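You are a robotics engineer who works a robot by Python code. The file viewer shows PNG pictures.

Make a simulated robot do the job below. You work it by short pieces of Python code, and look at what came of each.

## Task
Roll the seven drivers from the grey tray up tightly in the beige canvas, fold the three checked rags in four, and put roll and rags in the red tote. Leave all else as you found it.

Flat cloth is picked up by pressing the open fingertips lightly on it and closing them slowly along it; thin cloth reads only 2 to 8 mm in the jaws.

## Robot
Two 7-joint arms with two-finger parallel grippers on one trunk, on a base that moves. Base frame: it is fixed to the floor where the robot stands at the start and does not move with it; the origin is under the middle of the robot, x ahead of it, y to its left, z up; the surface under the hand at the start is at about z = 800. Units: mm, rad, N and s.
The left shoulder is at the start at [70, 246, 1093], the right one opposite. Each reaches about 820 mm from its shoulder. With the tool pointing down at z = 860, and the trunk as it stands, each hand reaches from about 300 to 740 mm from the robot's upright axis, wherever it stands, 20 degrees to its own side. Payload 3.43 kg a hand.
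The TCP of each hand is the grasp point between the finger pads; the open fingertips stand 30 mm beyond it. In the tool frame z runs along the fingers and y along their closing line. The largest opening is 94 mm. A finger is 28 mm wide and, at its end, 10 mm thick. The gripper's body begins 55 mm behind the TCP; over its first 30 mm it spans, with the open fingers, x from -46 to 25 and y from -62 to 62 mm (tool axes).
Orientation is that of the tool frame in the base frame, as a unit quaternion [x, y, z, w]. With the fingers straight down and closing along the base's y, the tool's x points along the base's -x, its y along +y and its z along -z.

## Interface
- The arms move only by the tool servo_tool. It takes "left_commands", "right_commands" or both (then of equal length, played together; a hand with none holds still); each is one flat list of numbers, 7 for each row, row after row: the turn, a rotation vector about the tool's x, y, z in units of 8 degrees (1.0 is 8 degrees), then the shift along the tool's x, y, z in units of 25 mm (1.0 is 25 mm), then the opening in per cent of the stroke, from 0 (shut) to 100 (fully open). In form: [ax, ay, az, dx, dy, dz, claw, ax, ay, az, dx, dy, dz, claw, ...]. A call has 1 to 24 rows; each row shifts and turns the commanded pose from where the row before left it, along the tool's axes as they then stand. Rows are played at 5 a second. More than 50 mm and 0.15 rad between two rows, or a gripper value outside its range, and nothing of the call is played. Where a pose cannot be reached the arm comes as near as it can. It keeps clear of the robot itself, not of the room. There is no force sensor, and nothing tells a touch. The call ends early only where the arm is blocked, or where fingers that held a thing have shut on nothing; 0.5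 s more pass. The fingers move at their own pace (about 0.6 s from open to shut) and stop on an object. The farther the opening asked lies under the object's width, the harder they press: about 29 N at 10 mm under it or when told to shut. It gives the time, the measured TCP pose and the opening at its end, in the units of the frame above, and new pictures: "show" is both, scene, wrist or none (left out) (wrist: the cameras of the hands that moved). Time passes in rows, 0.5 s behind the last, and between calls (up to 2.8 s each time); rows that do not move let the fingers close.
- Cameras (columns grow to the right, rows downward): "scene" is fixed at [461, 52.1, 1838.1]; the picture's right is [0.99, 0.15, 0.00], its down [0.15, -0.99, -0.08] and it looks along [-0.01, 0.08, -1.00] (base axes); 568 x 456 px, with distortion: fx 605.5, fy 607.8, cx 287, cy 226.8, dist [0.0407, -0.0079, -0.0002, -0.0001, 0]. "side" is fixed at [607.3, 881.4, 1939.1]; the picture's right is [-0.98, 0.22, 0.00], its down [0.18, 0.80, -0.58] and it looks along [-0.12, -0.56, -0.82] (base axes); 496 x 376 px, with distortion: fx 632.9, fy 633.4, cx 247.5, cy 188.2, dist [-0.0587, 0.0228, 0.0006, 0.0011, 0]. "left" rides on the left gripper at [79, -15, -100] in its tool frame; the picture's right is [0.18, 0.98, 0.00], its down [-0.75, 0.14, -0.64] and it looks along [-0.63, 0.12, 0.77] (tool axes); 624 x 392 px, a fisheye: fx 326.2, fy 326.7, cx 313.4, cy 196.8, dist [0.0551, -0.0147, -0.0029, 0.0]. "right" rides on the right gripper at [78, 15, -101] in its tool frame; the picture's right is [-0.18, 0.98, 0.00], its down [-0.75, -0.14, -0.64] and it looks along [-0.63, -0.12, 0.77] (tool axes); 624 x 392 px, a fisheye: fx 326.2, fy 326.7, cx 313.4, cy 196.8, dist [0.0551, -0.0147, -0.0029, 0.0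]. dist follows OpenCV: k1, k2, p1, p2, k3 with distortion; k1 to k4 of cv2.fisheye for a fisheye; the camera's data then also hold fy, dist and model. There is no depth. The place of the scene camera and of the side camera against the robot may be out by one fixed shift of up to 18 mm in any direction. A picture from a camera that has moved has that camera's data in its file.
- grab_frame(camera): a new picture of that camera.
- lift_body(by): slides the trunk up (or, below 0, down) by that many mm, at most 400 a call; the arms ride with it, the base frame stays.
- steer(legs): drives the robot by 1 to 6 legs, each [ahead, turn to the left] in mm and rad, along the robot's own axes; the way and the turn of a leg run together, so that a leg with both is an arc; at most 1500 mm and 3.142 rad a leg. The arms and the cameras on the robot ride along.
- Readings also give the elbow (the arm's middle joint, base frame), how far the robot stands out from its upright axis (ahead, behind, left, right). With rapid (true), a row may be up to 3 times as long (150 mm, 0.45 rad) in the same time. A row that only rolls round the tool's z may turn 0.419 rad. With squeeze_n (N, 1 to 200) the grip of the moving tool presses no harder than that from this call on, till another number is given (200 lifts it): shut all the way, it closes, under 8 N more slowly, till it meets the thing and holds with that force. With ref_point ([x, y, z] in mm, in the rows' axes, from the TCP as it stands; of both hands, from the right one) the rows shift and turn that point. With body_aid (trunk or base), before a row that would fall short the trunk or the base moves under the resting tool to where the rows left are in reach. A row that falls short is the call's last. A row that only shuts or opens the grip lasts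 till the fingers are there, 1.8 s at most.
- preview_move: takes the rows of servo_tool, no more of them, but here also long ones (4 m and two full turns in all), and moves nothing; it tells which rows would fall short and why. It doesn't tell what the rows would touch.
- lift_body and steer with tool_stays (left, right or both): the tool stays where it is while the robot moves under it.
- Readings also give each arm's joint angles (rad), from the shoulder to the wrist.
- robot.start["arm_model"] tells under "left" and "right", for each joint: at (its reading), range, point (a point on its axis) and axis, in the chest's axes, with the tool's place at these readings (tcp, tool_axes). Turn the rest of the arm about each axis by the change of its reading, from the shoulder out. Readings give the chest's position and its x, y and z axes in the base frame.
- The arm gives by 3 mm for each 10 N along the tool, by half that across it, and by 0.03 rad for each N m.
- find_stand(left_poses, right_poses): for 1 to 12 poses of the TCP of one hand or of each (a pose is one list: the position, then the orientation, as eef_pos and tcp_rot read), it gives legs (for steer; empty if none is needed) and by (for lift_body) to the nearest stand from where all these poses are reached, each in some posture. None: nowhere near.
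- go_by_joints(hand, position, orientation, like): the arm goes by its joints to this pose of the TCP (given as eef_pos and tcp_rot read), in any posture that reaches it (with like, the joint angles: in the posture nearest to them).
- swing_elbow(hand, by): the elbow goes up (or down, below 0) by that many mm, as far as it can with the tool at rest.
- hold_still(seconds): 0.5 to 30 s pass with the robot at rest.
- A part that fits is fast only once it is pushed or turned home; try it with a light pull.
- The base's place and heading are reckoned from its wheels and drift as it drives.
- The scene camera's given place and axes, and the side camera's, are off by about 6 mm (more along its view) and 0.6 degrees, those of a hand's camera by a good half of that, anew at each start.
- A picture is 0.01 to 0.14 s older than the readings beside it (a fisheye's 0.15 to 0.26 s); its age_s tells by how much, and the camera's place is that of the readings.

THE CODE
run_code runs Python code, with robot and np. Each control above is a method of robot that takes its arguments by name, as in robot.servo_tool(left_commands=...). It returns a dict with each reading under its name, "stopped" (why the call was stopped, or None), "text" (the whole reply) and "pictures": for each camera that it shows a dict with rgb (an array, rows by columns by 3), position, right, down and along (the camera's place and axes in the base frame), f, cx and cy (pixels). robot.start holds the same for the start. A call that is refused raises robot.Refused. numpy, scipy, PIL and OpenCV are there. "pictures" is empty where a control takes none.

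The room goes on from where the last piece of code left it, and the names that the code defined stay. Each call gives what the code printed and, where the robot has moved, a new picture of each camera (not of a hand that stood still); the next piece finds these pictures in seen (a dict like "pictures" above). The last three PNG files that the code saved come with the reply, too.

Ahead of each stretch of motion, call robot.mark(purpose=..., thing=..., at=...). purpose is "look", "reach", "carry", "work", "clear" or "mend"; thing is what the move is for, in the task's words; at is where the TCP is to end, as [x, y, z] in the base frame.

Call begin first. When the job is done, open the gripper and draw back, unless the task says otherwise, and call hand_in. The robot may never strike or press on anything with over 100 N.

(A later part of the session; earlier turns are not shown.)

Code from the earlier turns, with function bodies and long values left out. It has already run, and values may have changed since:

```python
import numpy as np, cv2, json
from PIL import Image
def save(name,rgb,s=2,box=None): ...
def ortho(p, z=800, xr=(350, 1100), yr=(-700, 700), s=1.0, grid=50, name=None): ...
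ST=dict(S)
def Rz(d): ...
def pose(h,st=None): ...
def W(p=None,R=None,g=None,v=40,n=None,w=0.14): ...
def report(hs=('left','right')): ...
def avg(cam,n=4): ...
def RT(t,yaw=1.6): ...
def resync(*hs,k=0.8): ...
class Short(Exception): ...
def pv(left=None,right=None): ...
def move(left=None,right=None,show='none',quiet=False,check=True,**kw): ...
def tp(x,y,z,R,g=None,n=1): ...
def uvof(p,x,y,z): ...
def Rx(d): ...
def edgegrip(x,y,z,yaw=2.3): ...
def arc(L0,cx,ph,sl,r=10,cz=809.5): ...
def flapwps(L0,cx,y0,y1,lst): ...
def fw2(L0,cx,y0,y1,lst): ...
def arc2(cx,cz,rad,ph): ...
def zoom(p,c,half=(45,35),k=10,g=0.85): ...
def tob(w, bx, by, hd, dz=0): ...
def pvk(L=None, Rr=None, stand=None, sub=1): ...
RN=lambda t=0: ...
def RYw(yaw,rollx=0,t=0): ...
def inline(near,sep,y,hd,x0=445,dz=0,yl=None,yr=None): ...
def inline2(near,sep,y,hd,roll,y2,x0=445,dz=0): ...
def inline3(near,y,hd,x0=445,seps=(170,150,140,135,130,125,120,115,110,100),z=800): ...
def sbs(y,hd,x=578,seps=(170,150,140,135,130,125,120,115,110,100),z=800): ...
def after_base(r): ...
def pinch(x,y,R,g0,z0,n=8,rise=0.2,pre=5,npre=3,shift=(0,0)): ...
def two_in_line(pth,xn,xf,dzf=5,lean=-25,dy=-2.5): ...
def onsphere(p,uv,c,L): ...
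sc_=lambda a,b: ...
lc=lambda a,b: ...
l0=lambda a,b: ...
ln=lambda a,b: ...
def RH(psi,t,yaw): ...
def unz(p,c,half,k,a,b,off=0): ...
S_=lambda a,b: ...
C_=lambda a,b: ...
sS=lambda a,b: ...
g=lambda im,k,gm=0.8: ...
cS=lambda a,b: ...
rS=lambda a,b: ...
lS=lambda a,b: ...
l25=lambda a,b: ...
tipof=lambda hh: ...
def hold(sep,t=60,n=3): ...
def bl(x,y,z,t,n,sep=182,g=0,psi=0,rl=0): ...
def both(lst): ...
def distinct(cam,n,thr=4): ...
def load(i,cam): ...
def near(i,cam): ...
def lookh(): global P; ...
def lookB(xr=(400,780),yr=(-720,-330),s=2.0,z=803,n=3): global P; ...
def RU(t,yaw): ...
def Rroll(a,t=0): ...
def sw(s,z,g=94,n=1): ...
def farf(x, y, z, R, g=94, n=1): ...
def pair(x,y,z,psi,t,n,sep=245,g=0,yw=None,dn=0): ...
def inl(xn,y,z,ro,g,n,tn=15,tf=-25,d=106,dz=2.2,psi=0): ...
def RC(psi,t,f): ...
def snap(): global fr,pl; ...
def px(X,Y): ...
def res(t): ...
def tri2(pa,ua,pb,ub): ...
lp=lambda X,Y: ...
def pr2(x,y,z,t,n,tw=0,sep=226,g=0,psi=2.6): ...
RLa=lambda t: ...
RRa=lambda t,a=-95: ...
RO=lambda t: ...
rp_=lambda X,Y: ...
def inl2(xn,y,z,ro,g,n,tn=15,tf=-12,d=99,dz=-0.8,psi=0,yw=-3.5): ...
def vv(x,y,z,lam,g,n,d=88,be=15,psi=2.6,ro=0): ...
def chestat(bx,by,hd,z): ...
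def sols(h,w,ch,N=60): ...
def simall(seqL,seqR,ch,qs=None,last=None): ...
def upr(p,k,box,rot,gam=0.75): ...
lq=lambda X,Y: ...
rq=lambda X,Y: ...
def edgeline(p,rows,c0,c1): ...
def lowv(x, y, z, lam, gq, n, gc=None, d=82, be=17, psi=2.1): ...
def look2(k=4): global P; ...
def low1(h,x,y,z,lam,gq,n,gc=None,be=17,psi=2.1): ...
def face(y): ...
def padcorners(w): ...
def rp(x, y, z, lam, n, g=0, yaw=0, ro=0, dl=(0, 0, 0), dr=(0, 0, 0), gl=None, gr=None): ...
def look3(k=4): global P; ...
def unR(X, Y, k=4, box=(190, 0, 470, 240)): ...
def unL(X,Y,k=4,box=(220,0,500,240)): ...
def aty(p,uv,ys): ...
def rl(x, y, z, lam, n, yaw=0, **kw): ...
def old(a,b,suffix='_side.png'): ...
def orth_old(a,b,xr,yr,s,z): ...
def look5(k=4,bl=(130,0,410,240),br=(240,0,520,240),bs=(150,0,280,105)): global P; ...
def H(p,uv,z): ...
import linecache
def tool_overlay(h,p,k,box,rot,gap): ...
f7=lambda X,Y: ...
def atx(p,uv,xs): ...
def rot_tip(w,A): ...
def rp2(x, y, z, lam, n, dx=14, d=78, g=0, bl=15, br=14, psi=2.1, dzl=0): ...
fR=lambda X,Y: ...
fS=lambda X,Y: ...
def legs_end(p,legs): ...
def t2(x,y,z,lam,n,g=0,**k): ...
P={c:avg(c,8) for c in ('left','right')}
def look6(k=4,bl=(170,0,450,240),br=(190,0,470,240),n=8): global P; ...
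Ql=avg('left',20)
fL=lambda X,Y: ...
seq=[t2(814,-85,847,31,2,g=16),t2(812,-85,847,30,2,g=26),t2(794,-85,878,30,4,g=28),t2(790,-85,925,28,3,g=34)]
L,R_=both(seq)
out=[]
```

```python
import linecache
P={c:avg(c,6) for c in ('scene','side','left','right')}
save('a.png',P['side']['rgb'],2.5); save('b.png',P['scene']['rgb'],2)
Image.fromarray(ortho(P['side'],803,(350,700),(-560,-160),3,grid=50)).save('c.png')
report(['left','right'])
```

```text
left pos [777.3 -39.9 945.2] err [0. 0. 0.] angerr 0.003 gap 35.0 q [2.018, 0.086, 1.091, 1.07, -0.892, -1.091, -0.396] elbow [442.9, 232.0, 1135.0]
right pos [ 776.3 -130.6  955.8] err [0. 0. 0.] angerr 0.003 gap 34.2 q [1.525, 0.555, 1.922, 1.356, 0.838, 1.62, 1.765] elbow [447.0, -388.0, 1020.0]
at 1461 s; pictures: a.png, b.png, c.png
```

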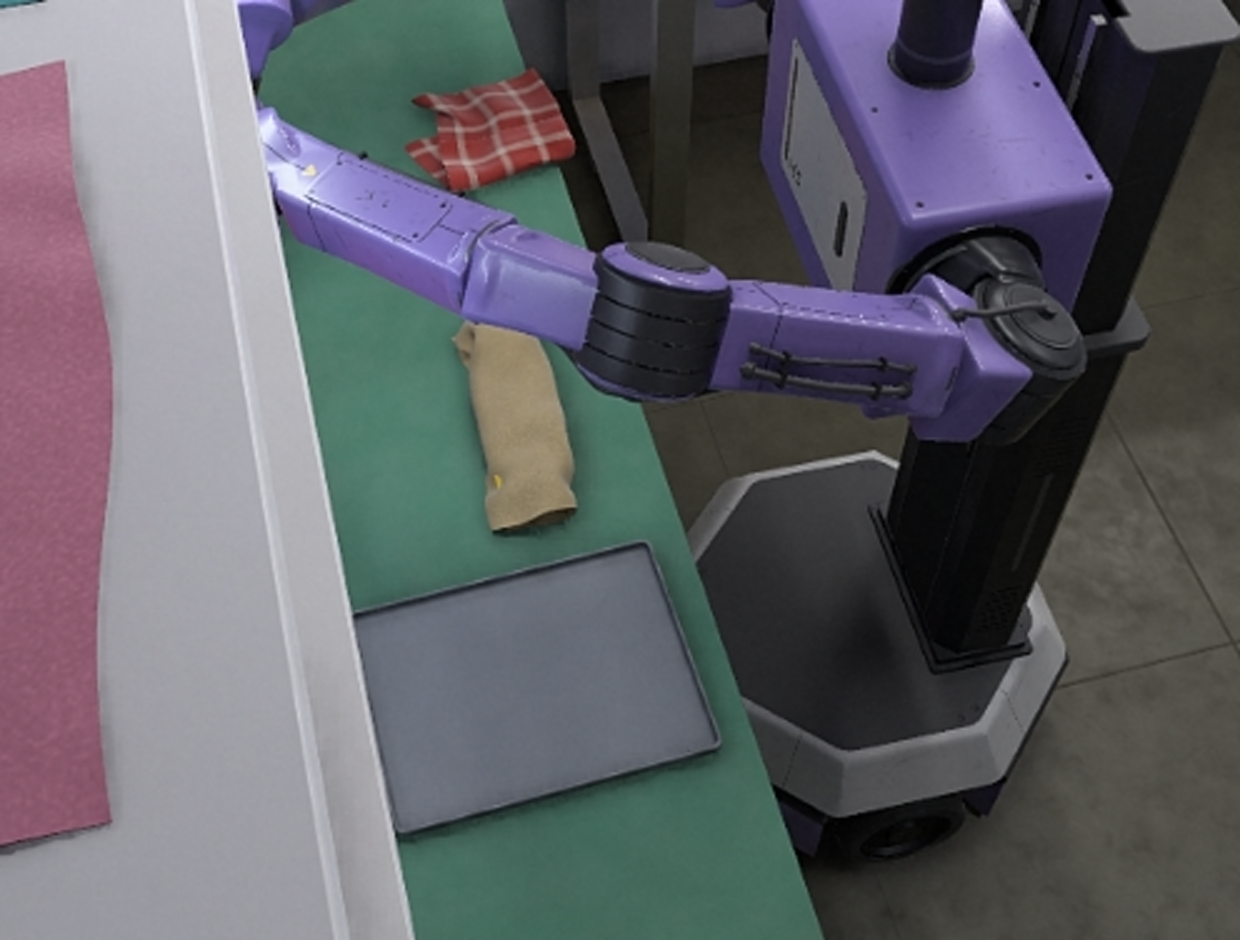

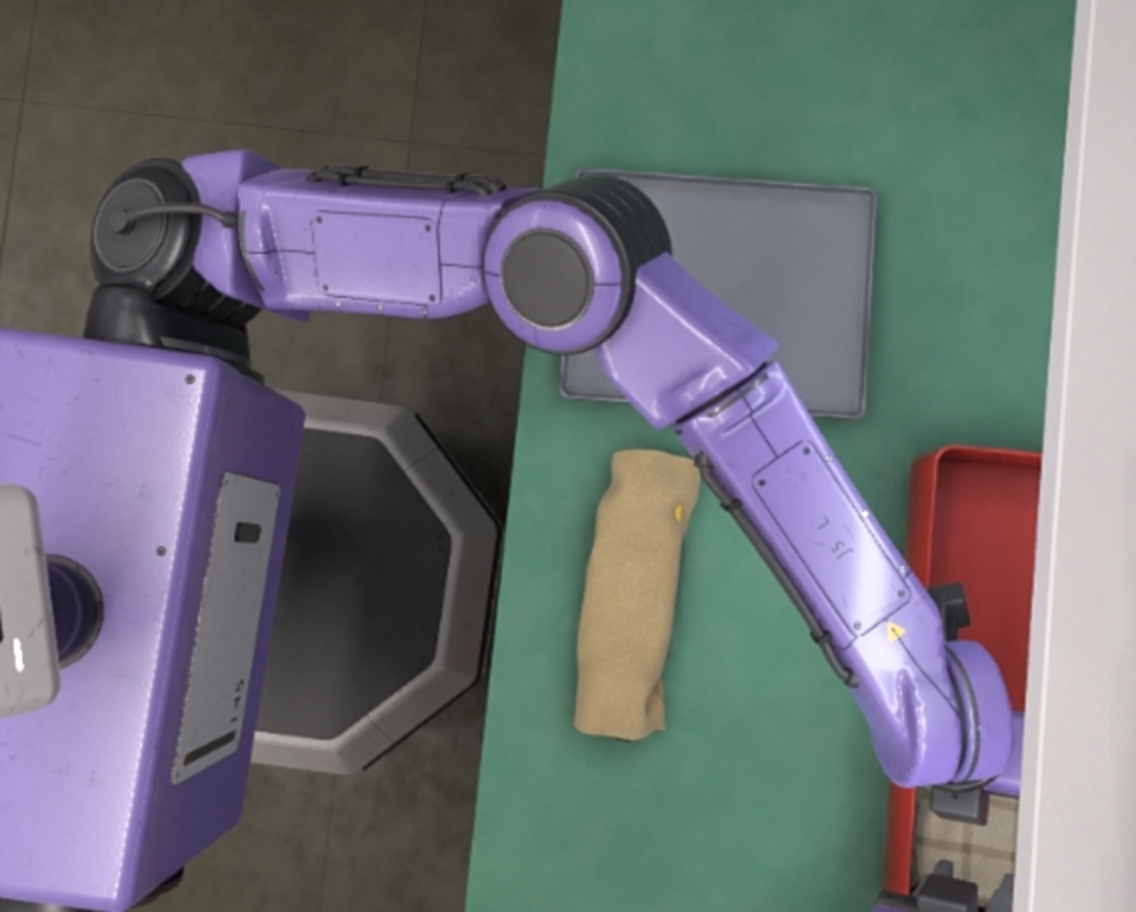

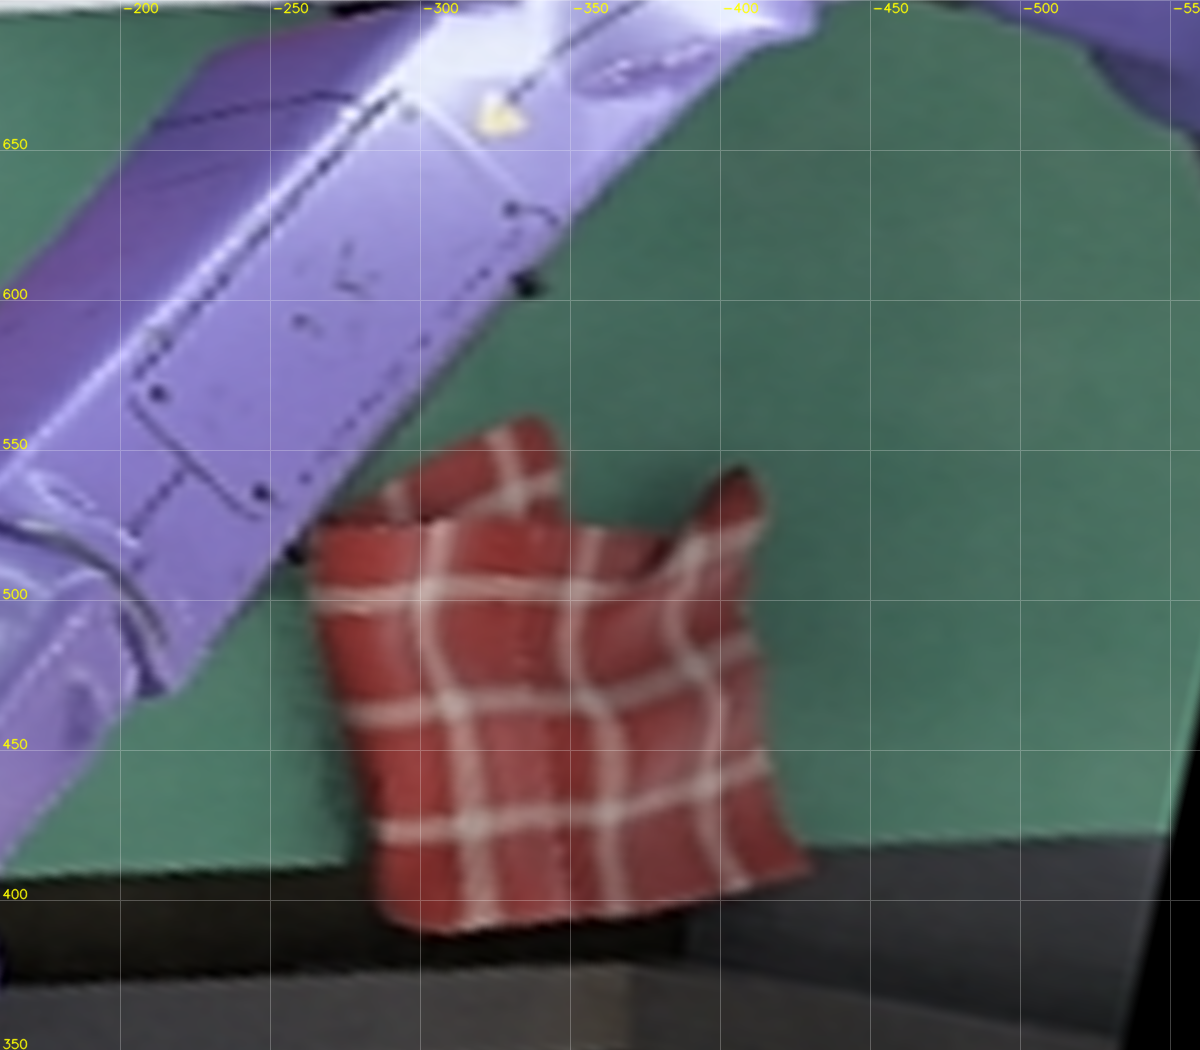

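```python
import re
ks=sorted([int(k[4:]) for k in linecache.cache if re.fullmatch(r'code\d+',k)])
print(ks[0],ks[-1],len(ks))
out=''
for i in range(395,460):
    s=''.join(linecache.getlines('code%d'%i))
    if 'move(' in s or 'steer(' in s:
        out+='\n#### %d\n'%i+s
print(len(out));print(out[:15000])
```

```text
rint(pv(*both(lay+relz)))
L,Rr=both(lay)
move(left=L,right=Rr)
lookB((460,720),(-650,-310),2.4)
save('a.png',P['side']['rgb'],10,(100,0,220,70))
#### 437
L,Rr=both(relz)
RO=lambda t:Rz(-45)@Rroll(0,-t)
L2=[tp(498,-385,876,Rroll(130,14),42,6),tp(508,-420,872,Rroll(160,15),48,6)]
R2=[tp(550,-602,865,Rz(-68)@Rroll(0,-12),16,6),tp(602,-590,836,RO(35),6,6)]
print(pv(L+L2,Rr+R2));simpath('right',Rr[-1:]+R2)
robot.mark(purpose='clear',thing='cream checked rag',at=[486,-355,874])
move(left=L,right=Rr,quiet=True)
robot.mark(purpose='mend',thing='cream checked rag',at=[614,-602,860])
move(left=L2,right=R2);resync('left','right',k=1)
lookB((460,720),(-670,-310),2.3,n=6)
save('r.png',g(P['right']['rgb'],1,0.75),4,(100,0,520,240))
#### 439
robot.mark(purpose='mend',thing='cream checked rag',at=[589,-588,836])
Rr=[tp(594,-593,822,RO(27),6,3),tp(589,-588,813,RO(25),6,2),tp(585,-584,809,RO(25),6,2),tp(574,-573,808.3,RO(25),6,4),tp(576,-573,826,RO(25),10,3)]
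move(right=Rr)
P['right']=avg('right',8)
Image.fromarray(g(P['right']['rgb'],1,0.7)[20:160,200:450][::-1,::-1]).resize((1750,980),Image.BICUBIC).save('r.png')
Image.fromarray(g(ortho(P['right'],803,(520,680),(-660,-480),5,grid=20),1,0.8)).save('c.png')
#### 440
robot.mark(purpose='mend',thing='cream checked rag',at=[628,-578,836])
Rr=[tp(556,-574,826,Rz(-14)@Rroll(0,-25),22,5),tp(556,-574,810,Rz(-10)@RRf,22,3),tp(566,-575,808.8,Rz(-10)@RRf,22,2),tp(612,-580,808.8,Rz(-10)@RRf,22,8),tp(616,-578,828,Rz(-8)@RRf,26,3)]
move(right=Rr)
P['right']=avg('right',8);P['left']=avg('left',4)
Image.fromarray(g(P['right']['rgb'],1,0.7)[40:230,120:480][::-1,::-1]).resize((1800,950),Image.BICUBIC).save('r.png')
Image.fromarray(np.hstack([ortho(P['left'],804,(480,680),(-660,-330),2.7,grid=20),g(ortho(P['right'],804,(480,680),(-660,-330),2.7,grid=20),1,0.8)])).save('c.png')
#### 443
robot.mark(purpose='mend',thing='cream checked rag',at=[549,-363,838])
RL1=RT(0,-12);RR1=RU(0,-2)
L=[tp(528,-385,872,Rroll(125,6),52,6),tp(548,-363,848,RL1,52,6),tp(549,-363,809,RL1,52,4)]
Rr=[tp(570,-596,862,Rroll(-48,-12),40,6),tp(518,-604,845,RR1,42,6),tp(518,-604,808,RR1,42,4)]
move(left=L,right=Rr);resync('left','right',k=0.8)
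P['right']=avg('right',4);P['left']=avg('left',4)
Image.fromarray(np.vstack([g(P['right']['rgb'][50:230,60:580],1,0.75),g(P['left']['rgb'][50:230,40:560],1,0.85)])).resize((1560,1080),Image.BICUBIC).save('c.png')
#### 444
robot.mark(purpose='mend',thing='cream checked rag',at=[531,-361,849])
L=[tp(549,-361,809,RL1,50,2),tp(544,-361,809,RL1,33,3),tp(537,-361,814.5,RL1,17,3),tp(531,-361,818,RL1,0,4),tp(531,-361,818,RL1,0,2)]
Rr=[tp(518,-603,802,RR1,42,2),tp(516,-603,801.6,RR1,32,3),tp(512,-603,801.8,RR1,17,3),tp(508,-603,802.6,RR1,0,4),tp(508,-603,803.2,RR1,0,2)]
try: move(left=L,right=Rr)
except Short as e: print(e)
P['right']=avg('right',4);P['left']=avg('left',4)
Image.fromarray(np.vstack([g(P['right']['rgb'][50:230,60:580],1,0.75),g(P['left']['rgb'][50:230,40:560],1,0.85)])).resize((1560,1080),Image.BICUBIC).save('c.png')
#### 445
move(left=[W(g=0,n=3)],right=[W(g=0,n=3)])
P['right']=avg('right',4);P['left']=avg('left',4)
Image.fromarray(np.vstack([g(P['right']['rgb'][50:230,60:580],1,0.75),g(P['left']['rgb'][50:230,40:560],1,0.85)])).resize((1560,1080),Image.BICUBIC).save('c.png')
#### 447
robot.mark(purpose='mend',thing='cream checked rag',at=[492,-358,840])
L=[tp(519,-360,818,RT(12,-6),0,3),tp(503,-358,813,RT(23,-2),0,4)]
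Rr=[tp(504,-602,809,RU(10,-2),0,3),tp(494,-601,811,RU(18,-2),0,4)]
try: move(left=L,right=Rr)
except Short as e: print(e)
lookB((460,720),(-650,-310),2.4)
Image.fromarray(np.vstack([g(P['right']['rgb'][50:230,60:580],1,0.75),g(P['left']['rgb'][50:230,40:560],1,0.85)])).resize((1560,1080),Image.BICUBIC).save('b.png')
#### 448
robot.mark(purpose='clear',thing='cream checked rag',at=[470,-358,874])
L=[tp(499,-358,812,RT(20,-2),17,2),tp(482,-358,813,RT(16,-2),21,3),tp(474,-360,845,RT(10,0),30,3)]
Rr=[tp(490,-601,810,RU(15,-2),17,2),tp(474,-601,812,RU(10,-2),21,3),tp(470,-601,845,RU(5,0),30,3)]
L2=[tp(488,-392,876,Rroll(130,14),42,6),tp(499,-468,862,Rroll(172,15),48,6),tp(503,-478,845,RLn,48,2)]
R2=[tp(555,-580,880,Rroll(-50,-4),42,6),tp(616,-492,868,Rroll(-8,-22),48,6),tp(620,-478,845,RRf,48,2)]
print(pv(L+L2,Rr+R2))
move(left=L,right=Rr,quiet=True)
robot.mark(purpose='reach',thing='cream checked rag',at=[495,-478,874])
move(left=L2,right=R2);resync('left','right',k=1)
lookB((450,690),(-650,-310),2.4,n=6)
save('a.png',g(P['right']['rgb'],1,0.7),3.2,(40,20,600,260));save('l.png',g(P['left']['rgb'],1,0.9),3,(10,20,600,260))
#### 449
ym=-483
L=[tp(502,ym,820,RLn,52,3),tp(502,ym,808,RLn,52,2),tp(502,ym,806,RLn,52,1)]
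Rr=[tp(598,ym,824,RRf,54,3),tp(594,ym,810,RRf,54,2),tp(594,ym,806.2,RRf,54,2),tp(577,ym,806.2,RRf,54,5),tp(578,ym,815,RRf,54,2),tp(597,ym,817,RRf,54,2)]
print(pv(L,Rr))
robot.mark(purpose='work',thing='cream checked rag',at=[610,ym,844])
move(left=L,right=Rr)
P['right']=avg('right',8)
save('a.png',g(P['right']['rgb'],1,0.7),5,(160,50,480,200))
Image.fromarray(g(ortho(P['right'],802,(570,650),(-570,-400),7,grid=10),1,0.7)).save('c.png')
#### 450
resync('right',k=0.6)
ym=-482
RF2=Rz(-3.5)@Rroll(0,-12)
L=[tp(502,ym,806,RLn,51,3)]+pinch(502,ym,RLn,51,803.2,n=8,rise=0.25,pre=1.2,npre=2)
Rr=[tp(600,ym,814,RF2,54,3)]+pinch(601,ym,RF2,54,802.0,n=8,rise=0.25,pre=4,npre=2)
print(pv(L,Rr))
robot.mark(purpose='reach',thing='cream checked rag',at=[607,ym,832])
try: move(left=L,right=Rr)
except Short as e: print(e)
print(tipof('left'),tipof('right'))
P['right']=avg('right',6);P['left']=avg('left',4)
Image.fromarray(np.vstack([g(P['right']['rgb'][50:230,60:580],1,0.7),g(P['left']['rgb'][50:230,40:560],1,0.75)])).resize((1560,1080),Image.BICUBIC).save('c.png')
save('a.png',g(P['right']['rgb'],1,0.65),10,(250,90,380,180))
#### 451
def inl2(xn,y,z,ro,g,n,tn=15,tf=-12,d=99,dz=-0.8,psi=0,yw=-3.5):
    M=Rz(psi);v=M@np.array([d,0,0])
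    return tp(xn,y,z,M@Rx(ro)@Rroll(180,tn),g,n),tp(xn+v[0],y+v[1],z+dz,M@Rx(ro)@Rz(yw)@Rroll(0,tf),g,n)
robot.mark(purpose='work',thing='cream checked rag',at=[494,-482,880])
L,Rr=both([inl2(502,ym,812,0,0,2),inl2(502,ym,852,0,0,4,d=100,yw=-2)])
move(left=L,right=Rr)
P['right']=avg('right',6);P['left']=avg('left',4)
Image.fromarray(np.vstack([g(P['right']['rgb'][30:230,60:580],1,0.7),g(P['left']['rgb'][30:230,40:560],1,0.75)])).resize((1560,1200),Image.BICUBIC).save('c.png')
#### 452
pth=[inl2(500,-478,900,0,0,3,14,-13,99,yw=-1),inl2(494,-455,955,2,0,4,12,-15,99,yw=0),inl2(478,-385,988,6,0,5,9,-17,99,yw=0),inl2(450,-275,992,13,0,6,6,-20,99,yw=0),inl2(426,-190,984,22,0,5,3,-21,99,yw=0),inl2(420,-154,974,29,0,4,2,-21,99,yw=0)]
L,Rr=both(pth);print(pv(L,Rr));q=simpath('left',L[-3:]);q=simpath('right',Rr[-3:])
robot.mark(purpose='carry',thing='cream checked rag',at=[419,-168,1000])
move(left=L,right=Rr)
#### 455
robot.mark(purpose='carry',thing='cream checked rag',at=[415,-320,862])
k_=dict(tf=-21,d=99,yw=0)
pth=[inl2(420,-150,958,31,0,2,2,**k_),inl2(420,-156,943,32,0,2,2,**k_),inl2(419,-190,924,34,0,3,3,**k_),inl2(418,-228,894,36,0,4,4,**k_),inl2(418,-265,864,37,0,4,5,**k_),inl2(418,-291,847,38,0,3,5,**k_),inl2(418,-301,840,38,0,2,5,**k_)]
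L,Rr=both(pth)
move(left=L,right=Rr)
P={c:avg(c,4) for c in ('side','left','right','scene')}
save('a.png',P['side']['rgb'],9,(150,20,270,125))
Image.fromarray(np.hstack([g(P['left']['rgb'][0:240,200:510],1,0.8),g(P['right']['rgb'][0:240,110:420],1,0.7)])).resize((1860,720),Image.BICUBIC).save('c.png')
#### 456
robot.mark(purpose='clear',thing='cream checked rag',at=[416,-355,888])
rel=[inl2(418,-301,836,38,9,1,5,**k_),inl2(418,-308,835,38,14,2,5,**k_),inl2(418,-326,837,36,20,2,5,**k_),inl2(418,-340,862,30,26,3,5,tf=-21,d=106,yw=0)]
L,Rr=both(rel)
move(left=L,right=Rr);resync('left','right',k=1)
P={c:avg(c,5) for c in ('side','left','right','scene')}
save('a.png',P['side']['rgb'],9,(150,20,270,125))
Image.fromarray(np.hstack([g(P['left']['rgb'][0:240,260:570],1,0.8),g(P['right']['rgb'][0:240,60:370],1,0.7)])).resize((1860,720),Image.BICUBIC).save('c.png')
at 1461 s; pictures: none, as the robot has not moved
```

```python
am=robot.start['arm_model']
for h in ('left','right'):
    a=am[h]; js=a['joints'] if isinstance(a,dict) and 'joints' in a else a
    print(h,[j['range'] for j in js] if isinstance(js,list) else js)
print({k:v for k,v in ST.items() if k not in ('pictures','text') and not k.startswith(('left','right'))})
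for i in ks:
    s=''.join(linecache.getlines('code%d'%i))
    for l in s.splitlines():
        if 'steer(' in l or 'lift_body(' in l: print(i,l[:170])
save('a.png',robot.start['pictures']['side']['rgb'],2.5)
save('l.png',P['left']['rgb'],2);save('r.png',g(P['right']['rgb'],1,0.8),2)
```

```text
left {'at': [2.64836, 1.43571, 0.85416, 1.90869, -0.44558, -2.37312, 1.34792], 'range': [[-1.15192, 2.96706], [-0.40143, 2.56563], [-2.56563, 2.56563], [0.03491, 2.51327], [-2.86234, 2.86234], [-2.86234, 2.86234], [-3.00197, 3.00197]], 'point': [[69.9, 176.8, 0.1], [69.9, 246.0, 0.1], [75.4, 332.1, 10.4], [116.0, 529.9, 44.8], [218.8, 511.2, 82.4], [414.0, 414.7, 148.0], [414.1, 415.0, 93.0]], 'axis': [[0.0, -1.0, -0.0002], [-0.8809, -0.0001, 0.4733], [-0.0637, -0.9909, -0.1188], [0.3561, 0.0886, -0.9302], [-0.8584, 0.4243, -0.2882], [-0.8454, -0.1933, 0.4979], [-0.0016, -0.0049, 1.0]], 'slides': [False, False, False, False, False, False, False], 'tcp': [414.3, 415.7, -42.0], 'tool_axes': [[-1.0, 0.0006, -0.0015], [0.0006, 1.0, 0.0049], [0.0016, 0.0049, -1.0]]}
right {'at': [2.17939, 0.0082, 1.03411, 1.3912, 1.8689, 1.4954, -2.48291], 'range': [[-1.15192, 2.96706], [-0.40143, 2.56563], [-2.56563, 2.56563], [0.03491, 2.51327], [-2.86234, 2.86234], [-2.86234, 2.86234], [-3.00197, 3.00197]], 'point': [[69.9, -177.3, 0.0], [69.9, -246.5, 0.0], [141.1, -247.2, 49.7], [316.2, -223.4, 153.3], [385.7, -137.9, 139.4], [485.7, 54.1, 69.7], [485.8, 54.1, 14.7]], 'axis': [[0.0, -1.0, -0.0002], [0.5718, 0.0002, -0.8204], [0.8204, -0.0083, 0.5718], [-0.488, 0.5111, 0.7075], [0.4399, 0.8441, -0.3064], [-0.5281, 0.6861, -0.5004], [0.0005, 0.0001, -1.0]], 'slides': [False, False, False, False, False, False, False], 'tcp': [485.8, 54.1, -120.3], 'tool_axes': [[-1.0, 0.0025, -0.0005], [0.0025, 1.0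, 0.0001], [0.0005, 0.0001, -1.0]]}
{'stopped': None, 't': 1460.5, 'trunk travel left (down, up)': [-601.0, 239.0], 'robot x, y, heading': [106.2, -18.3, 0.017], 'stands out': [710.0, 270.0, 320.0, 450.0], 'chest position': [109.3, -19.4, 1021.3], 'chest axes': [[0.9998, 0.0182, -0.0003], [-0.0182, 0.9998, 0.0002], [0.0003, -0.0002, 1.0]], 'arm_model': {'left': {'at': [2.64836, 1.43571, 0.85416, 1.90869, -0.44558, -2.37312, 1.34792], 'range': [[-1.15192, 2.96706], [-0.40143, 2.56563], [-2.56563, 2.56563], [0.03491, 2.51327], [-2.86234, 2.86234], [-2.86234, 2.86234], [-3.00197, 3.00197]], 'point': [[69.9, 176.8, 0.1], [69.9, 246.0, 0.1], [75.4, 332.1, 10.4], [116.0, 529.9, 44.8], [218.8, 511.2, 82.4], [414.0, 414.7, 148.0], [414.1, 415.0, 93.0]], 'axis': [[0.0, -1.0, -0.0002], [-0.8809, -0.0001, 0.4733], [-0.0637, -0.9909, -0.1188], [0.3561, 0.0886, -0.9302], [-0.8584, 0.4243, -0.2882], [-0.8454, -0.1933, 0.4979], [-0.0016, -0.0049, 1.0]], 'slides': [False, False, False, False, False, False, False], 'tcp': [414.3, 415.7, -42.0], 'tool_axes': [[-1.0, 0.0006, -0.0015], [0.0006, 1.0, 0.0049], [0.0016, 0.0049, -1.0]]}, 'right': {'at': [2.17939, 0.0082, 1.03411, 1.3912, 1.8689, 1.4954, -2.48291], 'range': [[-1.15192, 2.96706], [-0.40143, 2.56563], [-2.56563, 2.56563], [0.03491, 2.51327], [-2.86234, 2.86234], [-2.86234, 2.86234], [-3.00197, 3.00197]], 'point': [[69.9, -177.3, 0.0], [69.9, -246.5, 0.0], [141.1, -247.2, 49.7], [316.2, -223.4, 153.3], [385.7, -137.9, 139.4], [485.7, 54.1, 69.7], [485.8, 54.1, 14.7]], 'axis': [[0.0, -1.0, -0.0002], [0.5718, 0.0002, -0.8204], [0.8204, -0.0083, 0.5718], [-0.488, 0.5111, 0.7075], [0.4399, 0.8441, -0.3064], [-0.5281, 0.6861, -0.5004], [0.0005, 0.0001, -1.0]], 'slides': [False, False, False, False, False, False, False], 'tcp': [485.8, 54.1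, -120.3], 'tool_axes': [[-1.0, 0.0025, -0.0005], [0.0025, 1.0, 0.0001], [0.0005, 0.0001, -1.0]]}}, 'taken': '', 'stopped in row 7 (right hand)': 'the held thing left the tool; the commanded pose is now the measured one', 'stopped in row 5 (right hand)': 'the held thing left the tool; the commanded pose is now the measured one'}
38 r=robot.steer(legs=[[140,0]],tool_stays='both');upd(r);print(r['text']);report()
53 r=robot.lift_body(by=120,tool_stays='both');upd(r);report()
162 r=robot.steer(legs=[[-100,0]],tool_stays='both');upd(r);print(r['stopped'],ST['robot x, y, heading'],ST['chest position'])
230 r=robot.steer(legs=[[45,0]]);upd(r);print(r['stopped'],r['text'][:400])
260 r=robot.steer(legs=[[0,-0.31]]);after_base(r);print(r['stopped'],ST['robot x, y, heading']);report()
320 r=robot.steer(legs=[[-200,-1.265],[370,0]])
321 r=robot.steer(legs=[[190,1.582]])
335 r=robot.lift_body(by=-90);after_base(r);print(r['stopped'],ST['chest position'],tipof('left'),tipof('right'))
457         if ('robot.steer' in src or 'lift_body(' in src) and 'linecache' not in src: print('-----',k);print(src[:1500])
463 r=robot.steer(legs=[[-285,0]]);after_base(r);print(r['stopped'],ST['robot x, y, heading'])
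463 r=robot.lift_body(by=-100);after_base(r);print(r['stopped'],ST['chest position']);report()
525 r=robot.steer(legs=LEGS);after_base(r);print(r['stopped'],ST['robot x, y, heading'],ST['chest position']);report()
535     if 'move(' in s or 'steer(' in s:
at 1461 s; pictures: a.png, l.png, r.png
```

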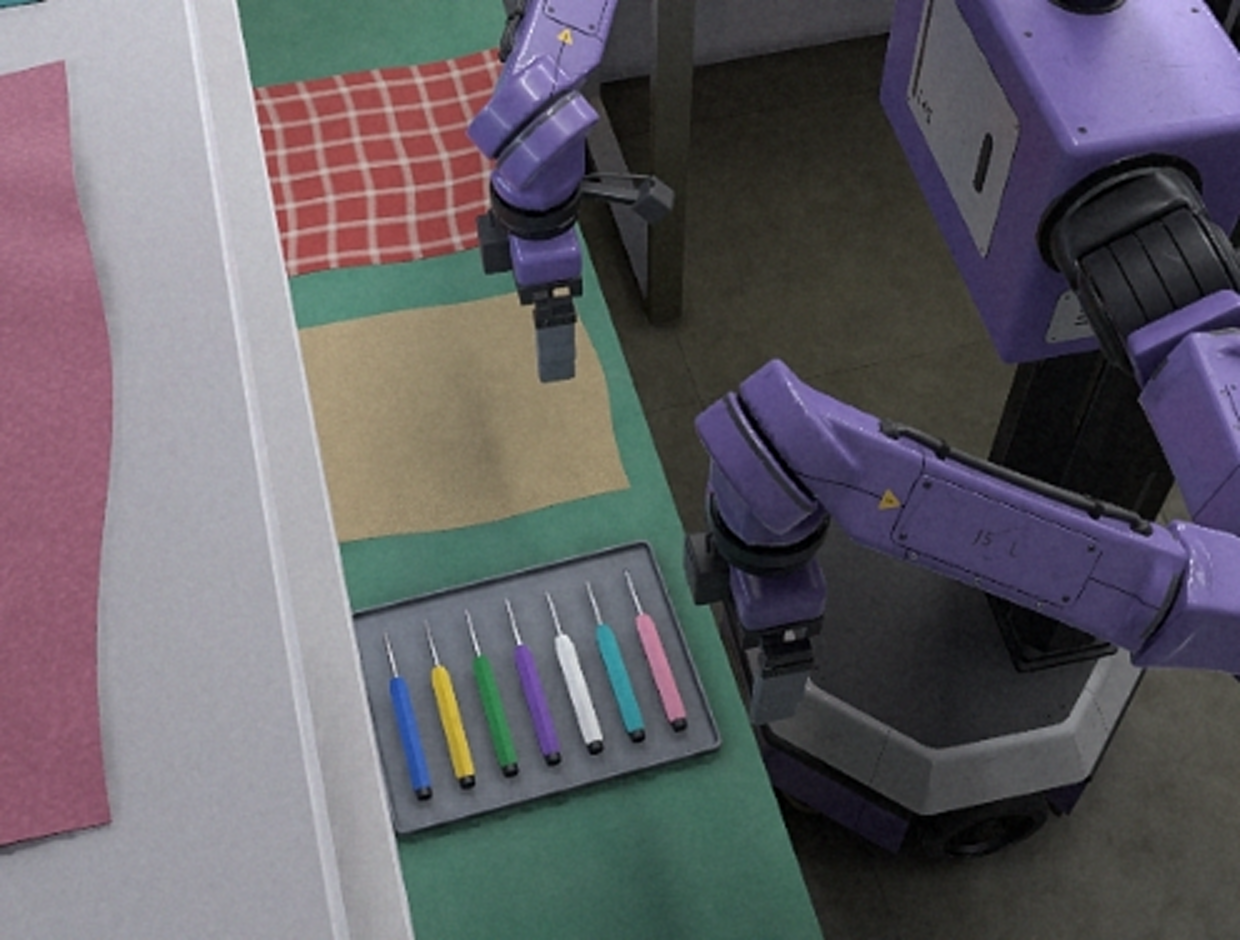

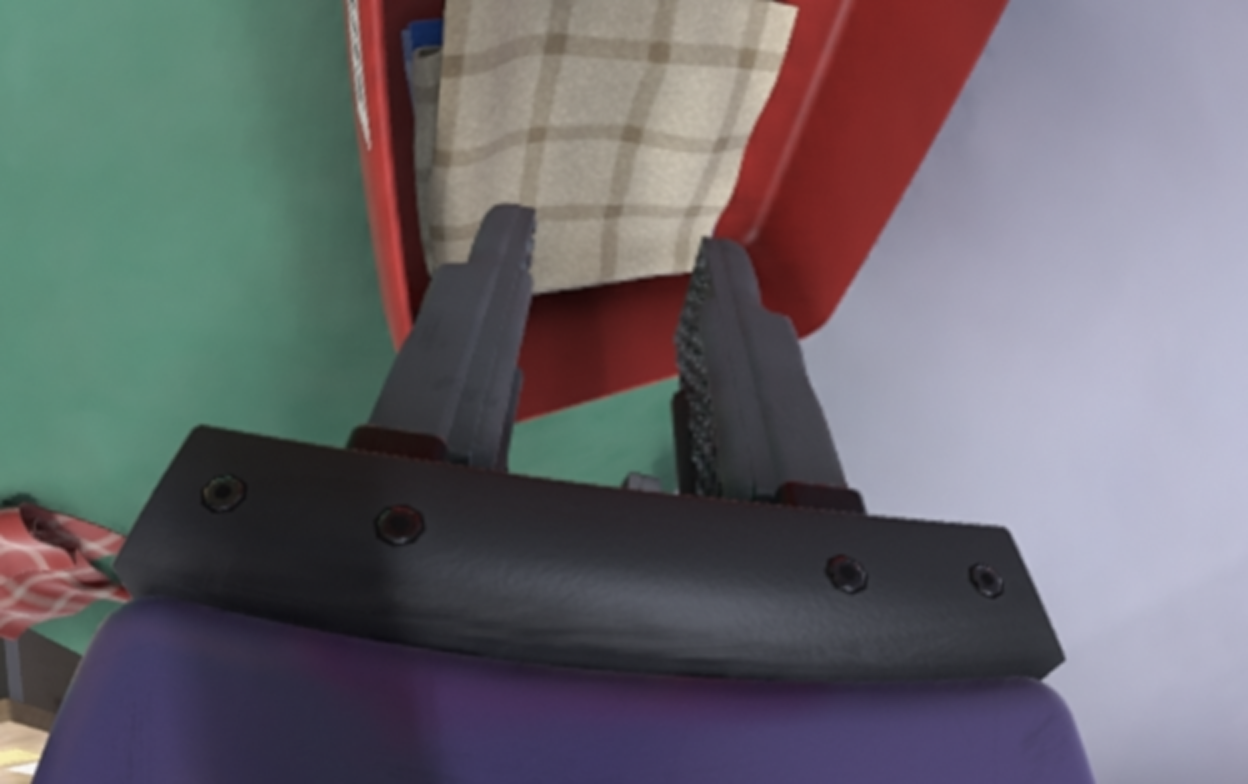

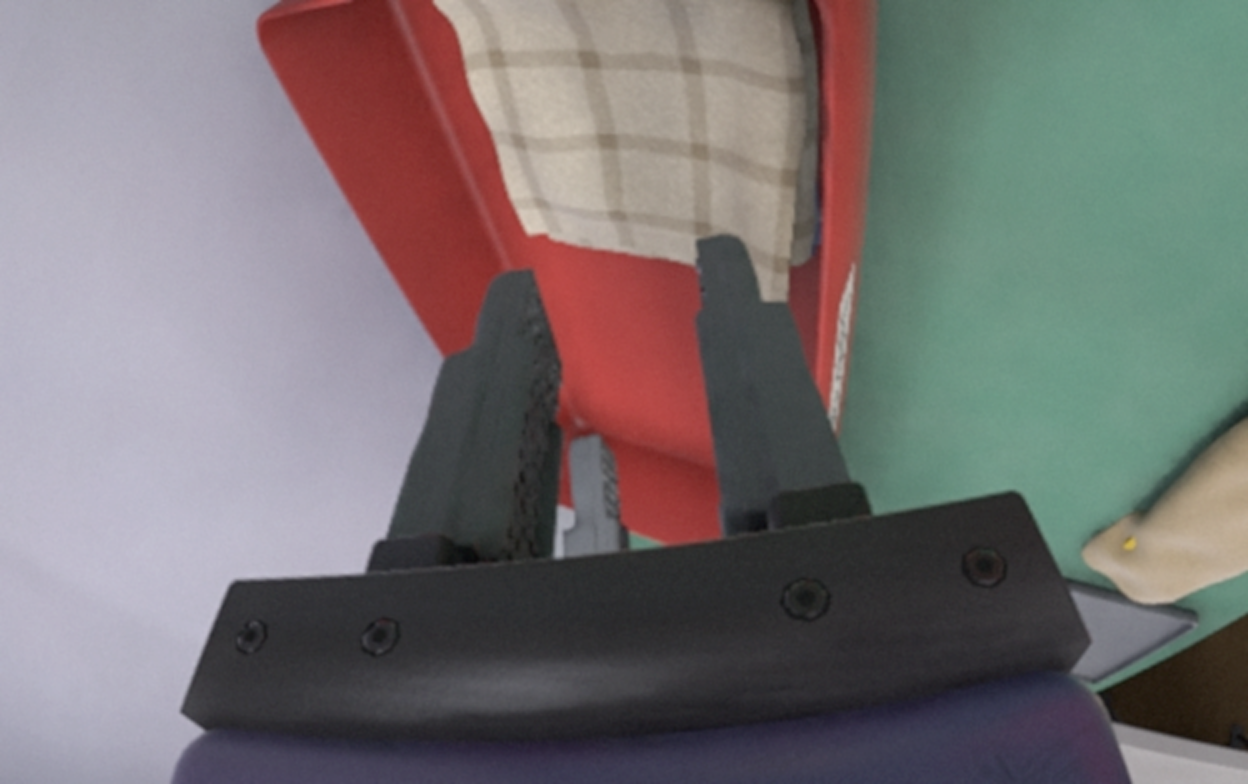

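```python
def rotw(w,a,c=(106.2,-18.3)):
    M=Rz(a);c=np.array([c[0],c[1],0]);return dict(w,p=M@(w['p']-c)+c,R=M@w['R'])
cur=lambda h:W(*pose(h))
ch0=chestat(108,-19.4,1.0,1021.3)
L0=[cur('left'),tp(700,-30,945,Rroll(110,18),40),tp(600,-60,935,Rroll(170,5),40),tp(600,-110,920,Rroll(230,0),40)]
R0=[cur('right'),tp(700,-190,945,RU(18,0),40),tp(560,-290,935,RU(5,0),40),tp(500,-350,930,RU(0,10),40)]
qs=simall(L0,R0,ch0)
for hd in (-20,-28):
    print('---- heading',hd)
    ch=chestat(108,-19.4,hd,1021.3);yc=-330
    L=[rotw(L0[-1],hd-1),tp(548,-385,850,Rroll(235),40),tp(548,-385,805,Rroll(260),40),tp(550,-300,900,Rroll(180),0),tp(560,-150,880,Rroll(100),0),tp(480,yc+118,1110,RT(0,0)),tp(385,yc+118,1050,RT(-12,0)),tp(385,yc+118,885,RT(-19,0)),tp(520,yc+118,826,RT(0,0)),tp(704,yc+118,812,RT(25,0)),tp(620,yc+118,920,RT(10,0)),tp(490,yc+118,812,RT(23,0)),tp(480,yc,880,Rroll(130,14)),tp(480,yc,803,Rroll(180,15)),tp(480,yc,980,Rroll(180,15))]
    Rr=[rotw(R0[-1],hd-1),tp(480,-580,900,RU(0,20)),tp(520,-450,860,RU(0,25)),tp(555,-335,802,RU(0,29)),tp(555,-345,860,RU(0,10)),tp(480,yc-118,1110,RU(0,0)),tp(385,yc-118,1050,RU(-12,0)),tp(385,yc-118,885,RU(-19,0)),tp(520,yc-118,826,RU(0,0)),tp(704,yc-118,812,RU(25,0)),tp(620,yc-118,920,RU(10,0)),tp(490,yc-118,812,RU(23,0)),tp(560,yc-80,880,Rroll(-50,-4)),tp(579,yc,802,Rroll(0,-12)),tp(579,yc,980,Rroll(0,-12))]
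    simall(L,Rr,ch,qs)
```

```text
l 0 0.00 [2.02, 0.09, 1.09, 1.07, -0.89, -1.09, -0.4] [443.0, 231.0, 1134.0] [690.0, 5.0, 1108.0]
l 0 0.00 [2.25, 0.04, 1.0, 1.25, -0.6, -1.43, 0.17] [411.0, 220.0, 1192.0] [632.0, -30.0, 1154.0]
l 0 0.00 [2.46, -0.07, 0.87, 1.41, -0.15, -1.42, 1.17] [370.0, 189.0, 1233.0] [581.0, -60.0, 1154.0]
l 0 0.00 [2.45, -0.33, 0.7, 1.15, 0.21, -1.5, 2.1] [365.0, 118.0, 1213.0] [600.0, -110.0, 1140.0]
r 0 0.00 [1.52, 0.55, 1.92, 1.35, 0.84, 1.62, 1.77] [447.0, -388.0, 1020.0] [691.0, -180.0, 1118.0]
r 0 0.00 [1.72, 0.73, 1.75, 1.62, 0.77, 2.03, 1.79] [418.0, -432.0, 1061.0] [632.0, -190.0, 1154.0]
r 0 0.00 [1.77, 1.19, 1.74, 2.03, 0.92, 2.26, 1.63] [318.0, -520.0, 1053.0] [541.0, -290.0, 1154.0]
r 0 0.00 [1.84, 1.44, 1.69, 2.15, 0.91, 2.4, 1.25] [250.0, -547.0, 1042.0] [500.0, -350.0, 1150.0]
---- heading -20
l 0 0.00 [2.45, -0.34, 0.7, 1.15, 0.21, -1.51, 2.11] [397.0, 17.0, 1212.0] [534.0, -281.0, 1140.0]
l 100 0.16 [1.67, -0.4, 1.57, 0.45, -0.84, -1.97, 2.92] [449.0, -31.0, 1048.0] [595.0, -332.0, 1072.0]
l 110 0.07 [1.8, -0.4, 0.82, 0.45, -0.19, -1.66, 3.0] [454.0, -25.0, 1061.0] [634.0, -307.0, 1039.0]
l 0 0.00 [1.52, -0.19, 1.99, 1.0, -0.92, -2.44, 2.43] [493.0, 15.0, 1019.0] [550.0, -300.0, 1120.0]
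l 0 0.00 [1.27, 0.3, 2.12, 1.69, -0.58, -2.81, 1.45] [539.0, 151.0, 953.0] [560.0, -150.0, 1100.0]
l 0 0.00 [2.06, 0.02, 1.91, 1.18, 0.05, -2.81, 1.37] [487.0, 81.0, 1167.0] [480.0, -212.0, 1330.0]
l 0 0.00 [1.76, -0.01, 2.1, 1.5, -0.03, -2.69, 1.63] [512.0, 64.0, 1092.0] [431.0, -212.0, 1265.0]
l 0 0.00 [1.18, 0.01, 2.12, 1.73, -0.44, -2.7, 1.59] [508.0, 74.0, 924.0] [457.0, -212.0, 1093.0]
l 0 0.00 [1.1, 0.07, 2.14, 1.6, -0.82, -2.83, 1.31] [507.0, 92.0, 904.0] [520.0, -212.0, 1046.0]
l 0 0.00 [0.9, -0.15, 2.53, 1.3, -2.19, -2.38, 0.26] [462.0, 51.0, 865.0] [611.0, -212.0, 1011.0]
l 0 0.00 [1.37, 0.05, 2.18, 1.34, -0.84, -2.86, 1.11] [526.0, 81.0, 981.0] [582.0, -212.0, 1137.0]
l 0 0.00 [1.14, 0.07, 1.88, 1.85, -1.06, -2.86, 1.54] [508.0, 89.0, 908.0] [404.0, -212.0, 1014.0]
l 0 0.00 [1.26, -0.39, 2.11, 1.2, -1.12, -2.84, 2.01] [449.0, -24.0, 958.0] [427.0, -330.0, 1093.0]
l 0 0.00 [0.99, -0.4, 2.12, 1.24, -1.57, -2.68, 2.64] [422.0, -17.0, 894.0] [423.0, -330.0, 1015.0]
l 0 0.00 [1.63, -0.39, 2.08, 1.05, -0.79, -2.84, 2.91] [453.0, -26.0, 1052.0] [423.0, -330.0, 1192.0]
r 0 0.00 [1.84, 1.45, 1.69, 2.15, 0.91, 2.4, 1.24] [51.0, -563.0, 1042.0] [355.0, -469.0, 1150.0]
r 0 0.00 [1.79, 1.1, 1.56, 1.47, 0.88, 2.19, 0.47] [151.0, -558.0, 1055.0] [480.0, -580.0, 1120.0]
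r 0 0.00 [1.65, 0.93, 1.63, 1.65, 0.92, 2.08, 0.8] [200.0, -544.0, 1039.0] [520.0, -450.0, 1080.0]
r 0 0.00 [1.51, 0.67, 1.64, 1.65, 0.88, 1.97, 1.04] [266.0, -506.0, 1010.0] [555.0, -335.0, 1022.0]
r 0 0.00 [1.6, 0.68, 1.69, 1.62, 0.88, 2.12, 1.27] [265.0, -507.0, 1033.0] [555.0, -345.0, 1080.0]
r 0 0.00 [2.33, 0.77, 1.38, 1.34, 0.87, 2.71, 0.69] [188.0, -503.0, 1174.0] [480.0, -448.0, 1330.0]
r 0 0.00 [2.49, 1.0, 1.13, 1.72, 0.92, 2.82, 0.68] [124.0, -530.0, 1157.0] [431.0, -448.0, 1265.0]
r 0 0.00 [1.84, 1.13, 1.46, 1.91, 0.83, 2.57, 0.99] [142.0, -559.0, 1058.0] [457.0, -448.0, 1093.0]
r 0 0.00 [1.53, 0.94, 1.69, 1.67, 0.87, 2.04, 1.27] [200.0, -545.0, 1016.0] [520.0, -448.0, 1046.0]
r 0 0.00 [1.37, 0.6, 1.87, 1.2, 0.82, 1.5, 1.37] [280.0, -492.0, 980.0] [611.0, -448.0, 1011.0]
r 0 0.00 [1.68, 0.68, 1.74, 1.3, 0.87, 2.03, 1.16] [262.0, -508.0, 1053.0] [582.0, -448.0, 1137.0]
r 0 0.00 [1.25, 1.31, 1.89, 2.12, 0.9, 1.5, 1.6] [90.0, -565.0, 999.0] [404.0, -448.0, 1015.0]
r 0 0.00 [1.71, 0.7, 1.59, 1.44, 0.92, 2.19, 0.5] [258.0, -510.0, 1056.0] [575.0, -410.0, 1099.0]
r 0 0.00 [1.63, 0.44, 1.46, 1.28, 1.03, 2.09, -0.23] [315.0, -459.0, 1035.0] [625.0, -330.0, 1017.0]
r 0 0.00 [2.01, 0.34, 1.37, 1.09, 1.09, 2.46, -0.55] [309.0, -429.0, 1136.0] [625.0, -330.0, 1195.0]
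---- heading -28
l 0 0.00 [2.45, -0.34, 0.7, 1.15, 0.21, -1.51, 2.11] [399.0, -24.0, 1212.0] [494.0, -338.0, 1140.0]
l 0 0.00 [1.96, -0.4, 0.81, 0.64, -0.1, -1.69, 2.77] [441.0, -68.0, 1101.0] [548.0, -385.0, 1070.0]
l 37 0.03 [1.98, -0.4, 0.55, 0.71, 0.09, -1.49, 3.0] [446.0, -64.0, 1103.0] [582.0, -363.0, 1034.0]
l 0 0.00 [2.16, 0.01, 1.04, 1.24, -0.34, -1.63, 1.96] [495.0, 27.0, 1170.0] [550.0, -300.0, 1120.0]
l 0 0.00 [2.05, 0.61, 1.27, 1.85, -0.67, -1.75, 0.79] [556.0, 184.0, 1129.0] [560.0, -150.0, 1100.0]
l 0 0.00 [2.43, 0.24, 1.39, 1.35, 0.04, -2.25, 0.85] [475.0, 110.0, 1236.0] [480.0, -212.0, 1330.0]
l 0 0.00 [2.34, 0.28, 1.47, 1.63, 0.01, -1.95, 0.9] [494.0, 114.0, 1219.0] [431.0, -212.0, 1265.0]
l 0 0.00 [2.01, 0.35, 1.36, 1.87, -0.41, -1.55, 0.74] [547.0, 108.0, 1137.0] [457.0, -212.0, 1093.0]
l 0 0.00 [1.98, 0.37, 1.2, 1.76, -0.77, -1.56, 0.65] [554.0, 113.0, 1123.0] [520.0, -212.0, 1046.0]
l 0 0.00 [1.92, 0.36, 1.09, 1.5, -1.23, -1.49, 0.5] [559.0, 106.0, 1105.0] [611.0, -212.0, 1011.0]
l 0 0.00 [2.11, 0.38, 1.22, 1.53, -0.7, -1.76, 0.52] [540.0, 121.0, 1156.0] [582.0, -212.0, 1137.0]
l 0 0.00 [2.14, 0.16, 1.1, 1.97, -1.06, -1.51, 1.07] [517.0, 65.0, 1167.0] [404.0, -212.0, 1014.0]
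l 0 0.00 [2.17, -0.14, 1.16, 1.38, -0.63, -1.59, 1.43] [467.0, -6.0, 1172.0] [427.0, -330.0, 1093.0]
l 0 0.00 [2.2, -0.27, 0.93, 1.41, -0.64, -1.28, 2.2] [443.0, -32.0, 1168.0] [423.0, -330.0, 1016.0]
l 0 0.00 [2.43, -0.19, 1.09, 1.25, -0.29, -1.7, 2.16] [419.0, 4.0, 1225.0] [423.0, -330.0, 1192.0]
r 0 0.00 [1.84, 1.45, 1.69, 2.15, 0.91, 2.4, 1.24] [-24.0, -549.0, 1042.0] [290.0, -499.0, 1150.0]
r 0 0.00 [1.77, 0.83, 1.55, 1.29, 0.92, 2.15, 0.45] [151.0, -541.0, 1064.0] [480.0, -580.0, 1120.0]
r 0 0.00 [1.65, 0.68, 1.62, 1.48, 0.93, 2.07, 0.75] [195.0, -524.0, 1043.0] [520.0, -450.0, 1080.0]
r 0 0.00 [1.53, 0.43, 1.63, 1.47, 0.88, 1.97, 0.96] [254.0, -482.0, 1011.0] [555.0, -335.0, 1022.0]
r 0 0.00 [1.61, 0.44, 1.68, 1.44, 0.87, 2.1, 1.2] [252.0, -483.0, 1036.0] [555.0, -345.0, 1080.0]
r 0 0.00 [2.24, 0.54, 1.43, 1.16, 0.94, 2.64, 0.66] [180.0, -478.0, 1182.0] [480.0, -448.0, 1330.0]
r 0 0.00 [2.31, 0.8, 1.29, 1.58, 0.96, 2.75, 0.69] [117.0, -515.0, 1166.0] [431.0, -448.0, 1265.0]
r 0 0.00 [1.82, 0.88, 1.46, 1.76, 0.88, 2.51, 0.99] [136.0, -545.0, 1069.0] [457.0, -448.0, 1093.0]
r 0 0.00 [1.53, 0.68, 1.69, 1.5, 0.84, 2.05, 1.2] [195.0, -525.0, 1015.0] [520.0, -448.0, 1046.0]
r 0 0.00 [1.4, 0.3, 1.9, 0.94, 0.79, 1.49, 1.25] [277.0, -454.0, 981.0] [611.0, -448.0, 1011.0]
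r 0 0.00 [1.68, 0.41, 1.76, 1.07, 0.84, 2.02, 1.07] [257.0, -476.0, 1056.0] [582.0, -448.0, 1137.0]
r 0 0.00 [1.23, 1.04, 1.94, 1.99, 0.81, 1.59, 1.52] [88.0, -555.0, 974.0] [404.0, -448.0, 1015.0]
r 0 0.00 [1.72, 0.44, 1.57, 1.23, 0.94, 2.16, 0.43] [250.0, -482.0, 1062.0] [575.0, -410.0, 1099.0]
r 0 0.00 [1.64, 0.16, 1.44, 1.03, 1.05, 2.1, -0.35] [302.0, -422.0, 1037.0] [625.0, -330.0, 1017.0]
r 0 0.00 [2.0, 0.05, 1.32, 0.79, 1.11, 2.48, -0.72] [298.0, -382.0, 1135.0] [625.0, -330.0, 1195.0]
at 1461 s; pictures: none, as the robot has not moved
```

```python
L=[tp(730,-25,940,Rroll(115,20),40,5),tp(660,-40,935,Rroll(165,8),42,7),tp(632,-70,915,Rroll(215,4),44,7)]
Rr=[tp(740,-185,940,RU(22,0),40,5),tp(680,-255,935,RU(12,8),44,7),tp(655,-285,925,RU(8,22),46,7)]
print(pv(L,Rr))
for w in (L[-1],Rr[-1]):
    x=rotw(w,-32);print(np.round(x['p']+30*x['R'][:,2]))
robot.mark(purpose='mend',thing='red checked rag',at=[525,-341,945])
move(left=L,right=Rr)
r=robot.steer(legs=[[0,-0.558]]);after_base(r);print(r['stopped'],ST['robot x, y, heading'],ST['chest position']);report()
lookB((360,640),(-500,-200),2.8,n=5)
save('l.png',g(P['left']['rgb'],1,0.9),2.5);save('r.png',g(P['right']['rgb'],1,0.8),2.5)
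```

```text
every row is in reach
[ 525. -341.  915.]
[ 430. -535.  925.]
rows 19 t 1465.0
left pos [629.3 -69.6 944.9] err [-0.6  0.4 -0. ] angerr 0.005 gap 44.0 q [2.421, -0.211, 0.717, 1.23, 0.016, -1.412, 1.812] elbow [377.0, 152.0, 1216.0]
right pos [ 651.4 -286.6  954.8] err [ 0.3 -0.   0.1] angerr 0.004 gap 46.2 q [1.765, 0.998, 1.667, 1.682, 0.953, 2.08, 1.197] elbow [365.0, -488.0, 1059.0]
None [106.9, -19.5, -0.556] [109.4, -19.2, 1020.7]
left pos [ 517.3 -345.9  944.5] err [0. 0. 0.] angerr 0.000 gap 44.0 q [2.421, -0.211, 0.716, 1.232, 0.014, -1.41, 1.81] elbow [427.0, -22.0, 1216.0]
right pos [ 416.5 -539.4  954.6] err [0. 0. 0.] angerr 0.000 gap 46.2 q [1.763, 1.0, 1.669, 1.684, 0.956, 2.079, 1.199] elbow [66.0, -552.0, 1058.0]
at 1467 s; pictures: scene, right, left, side, c.png, l.png, r.png
```

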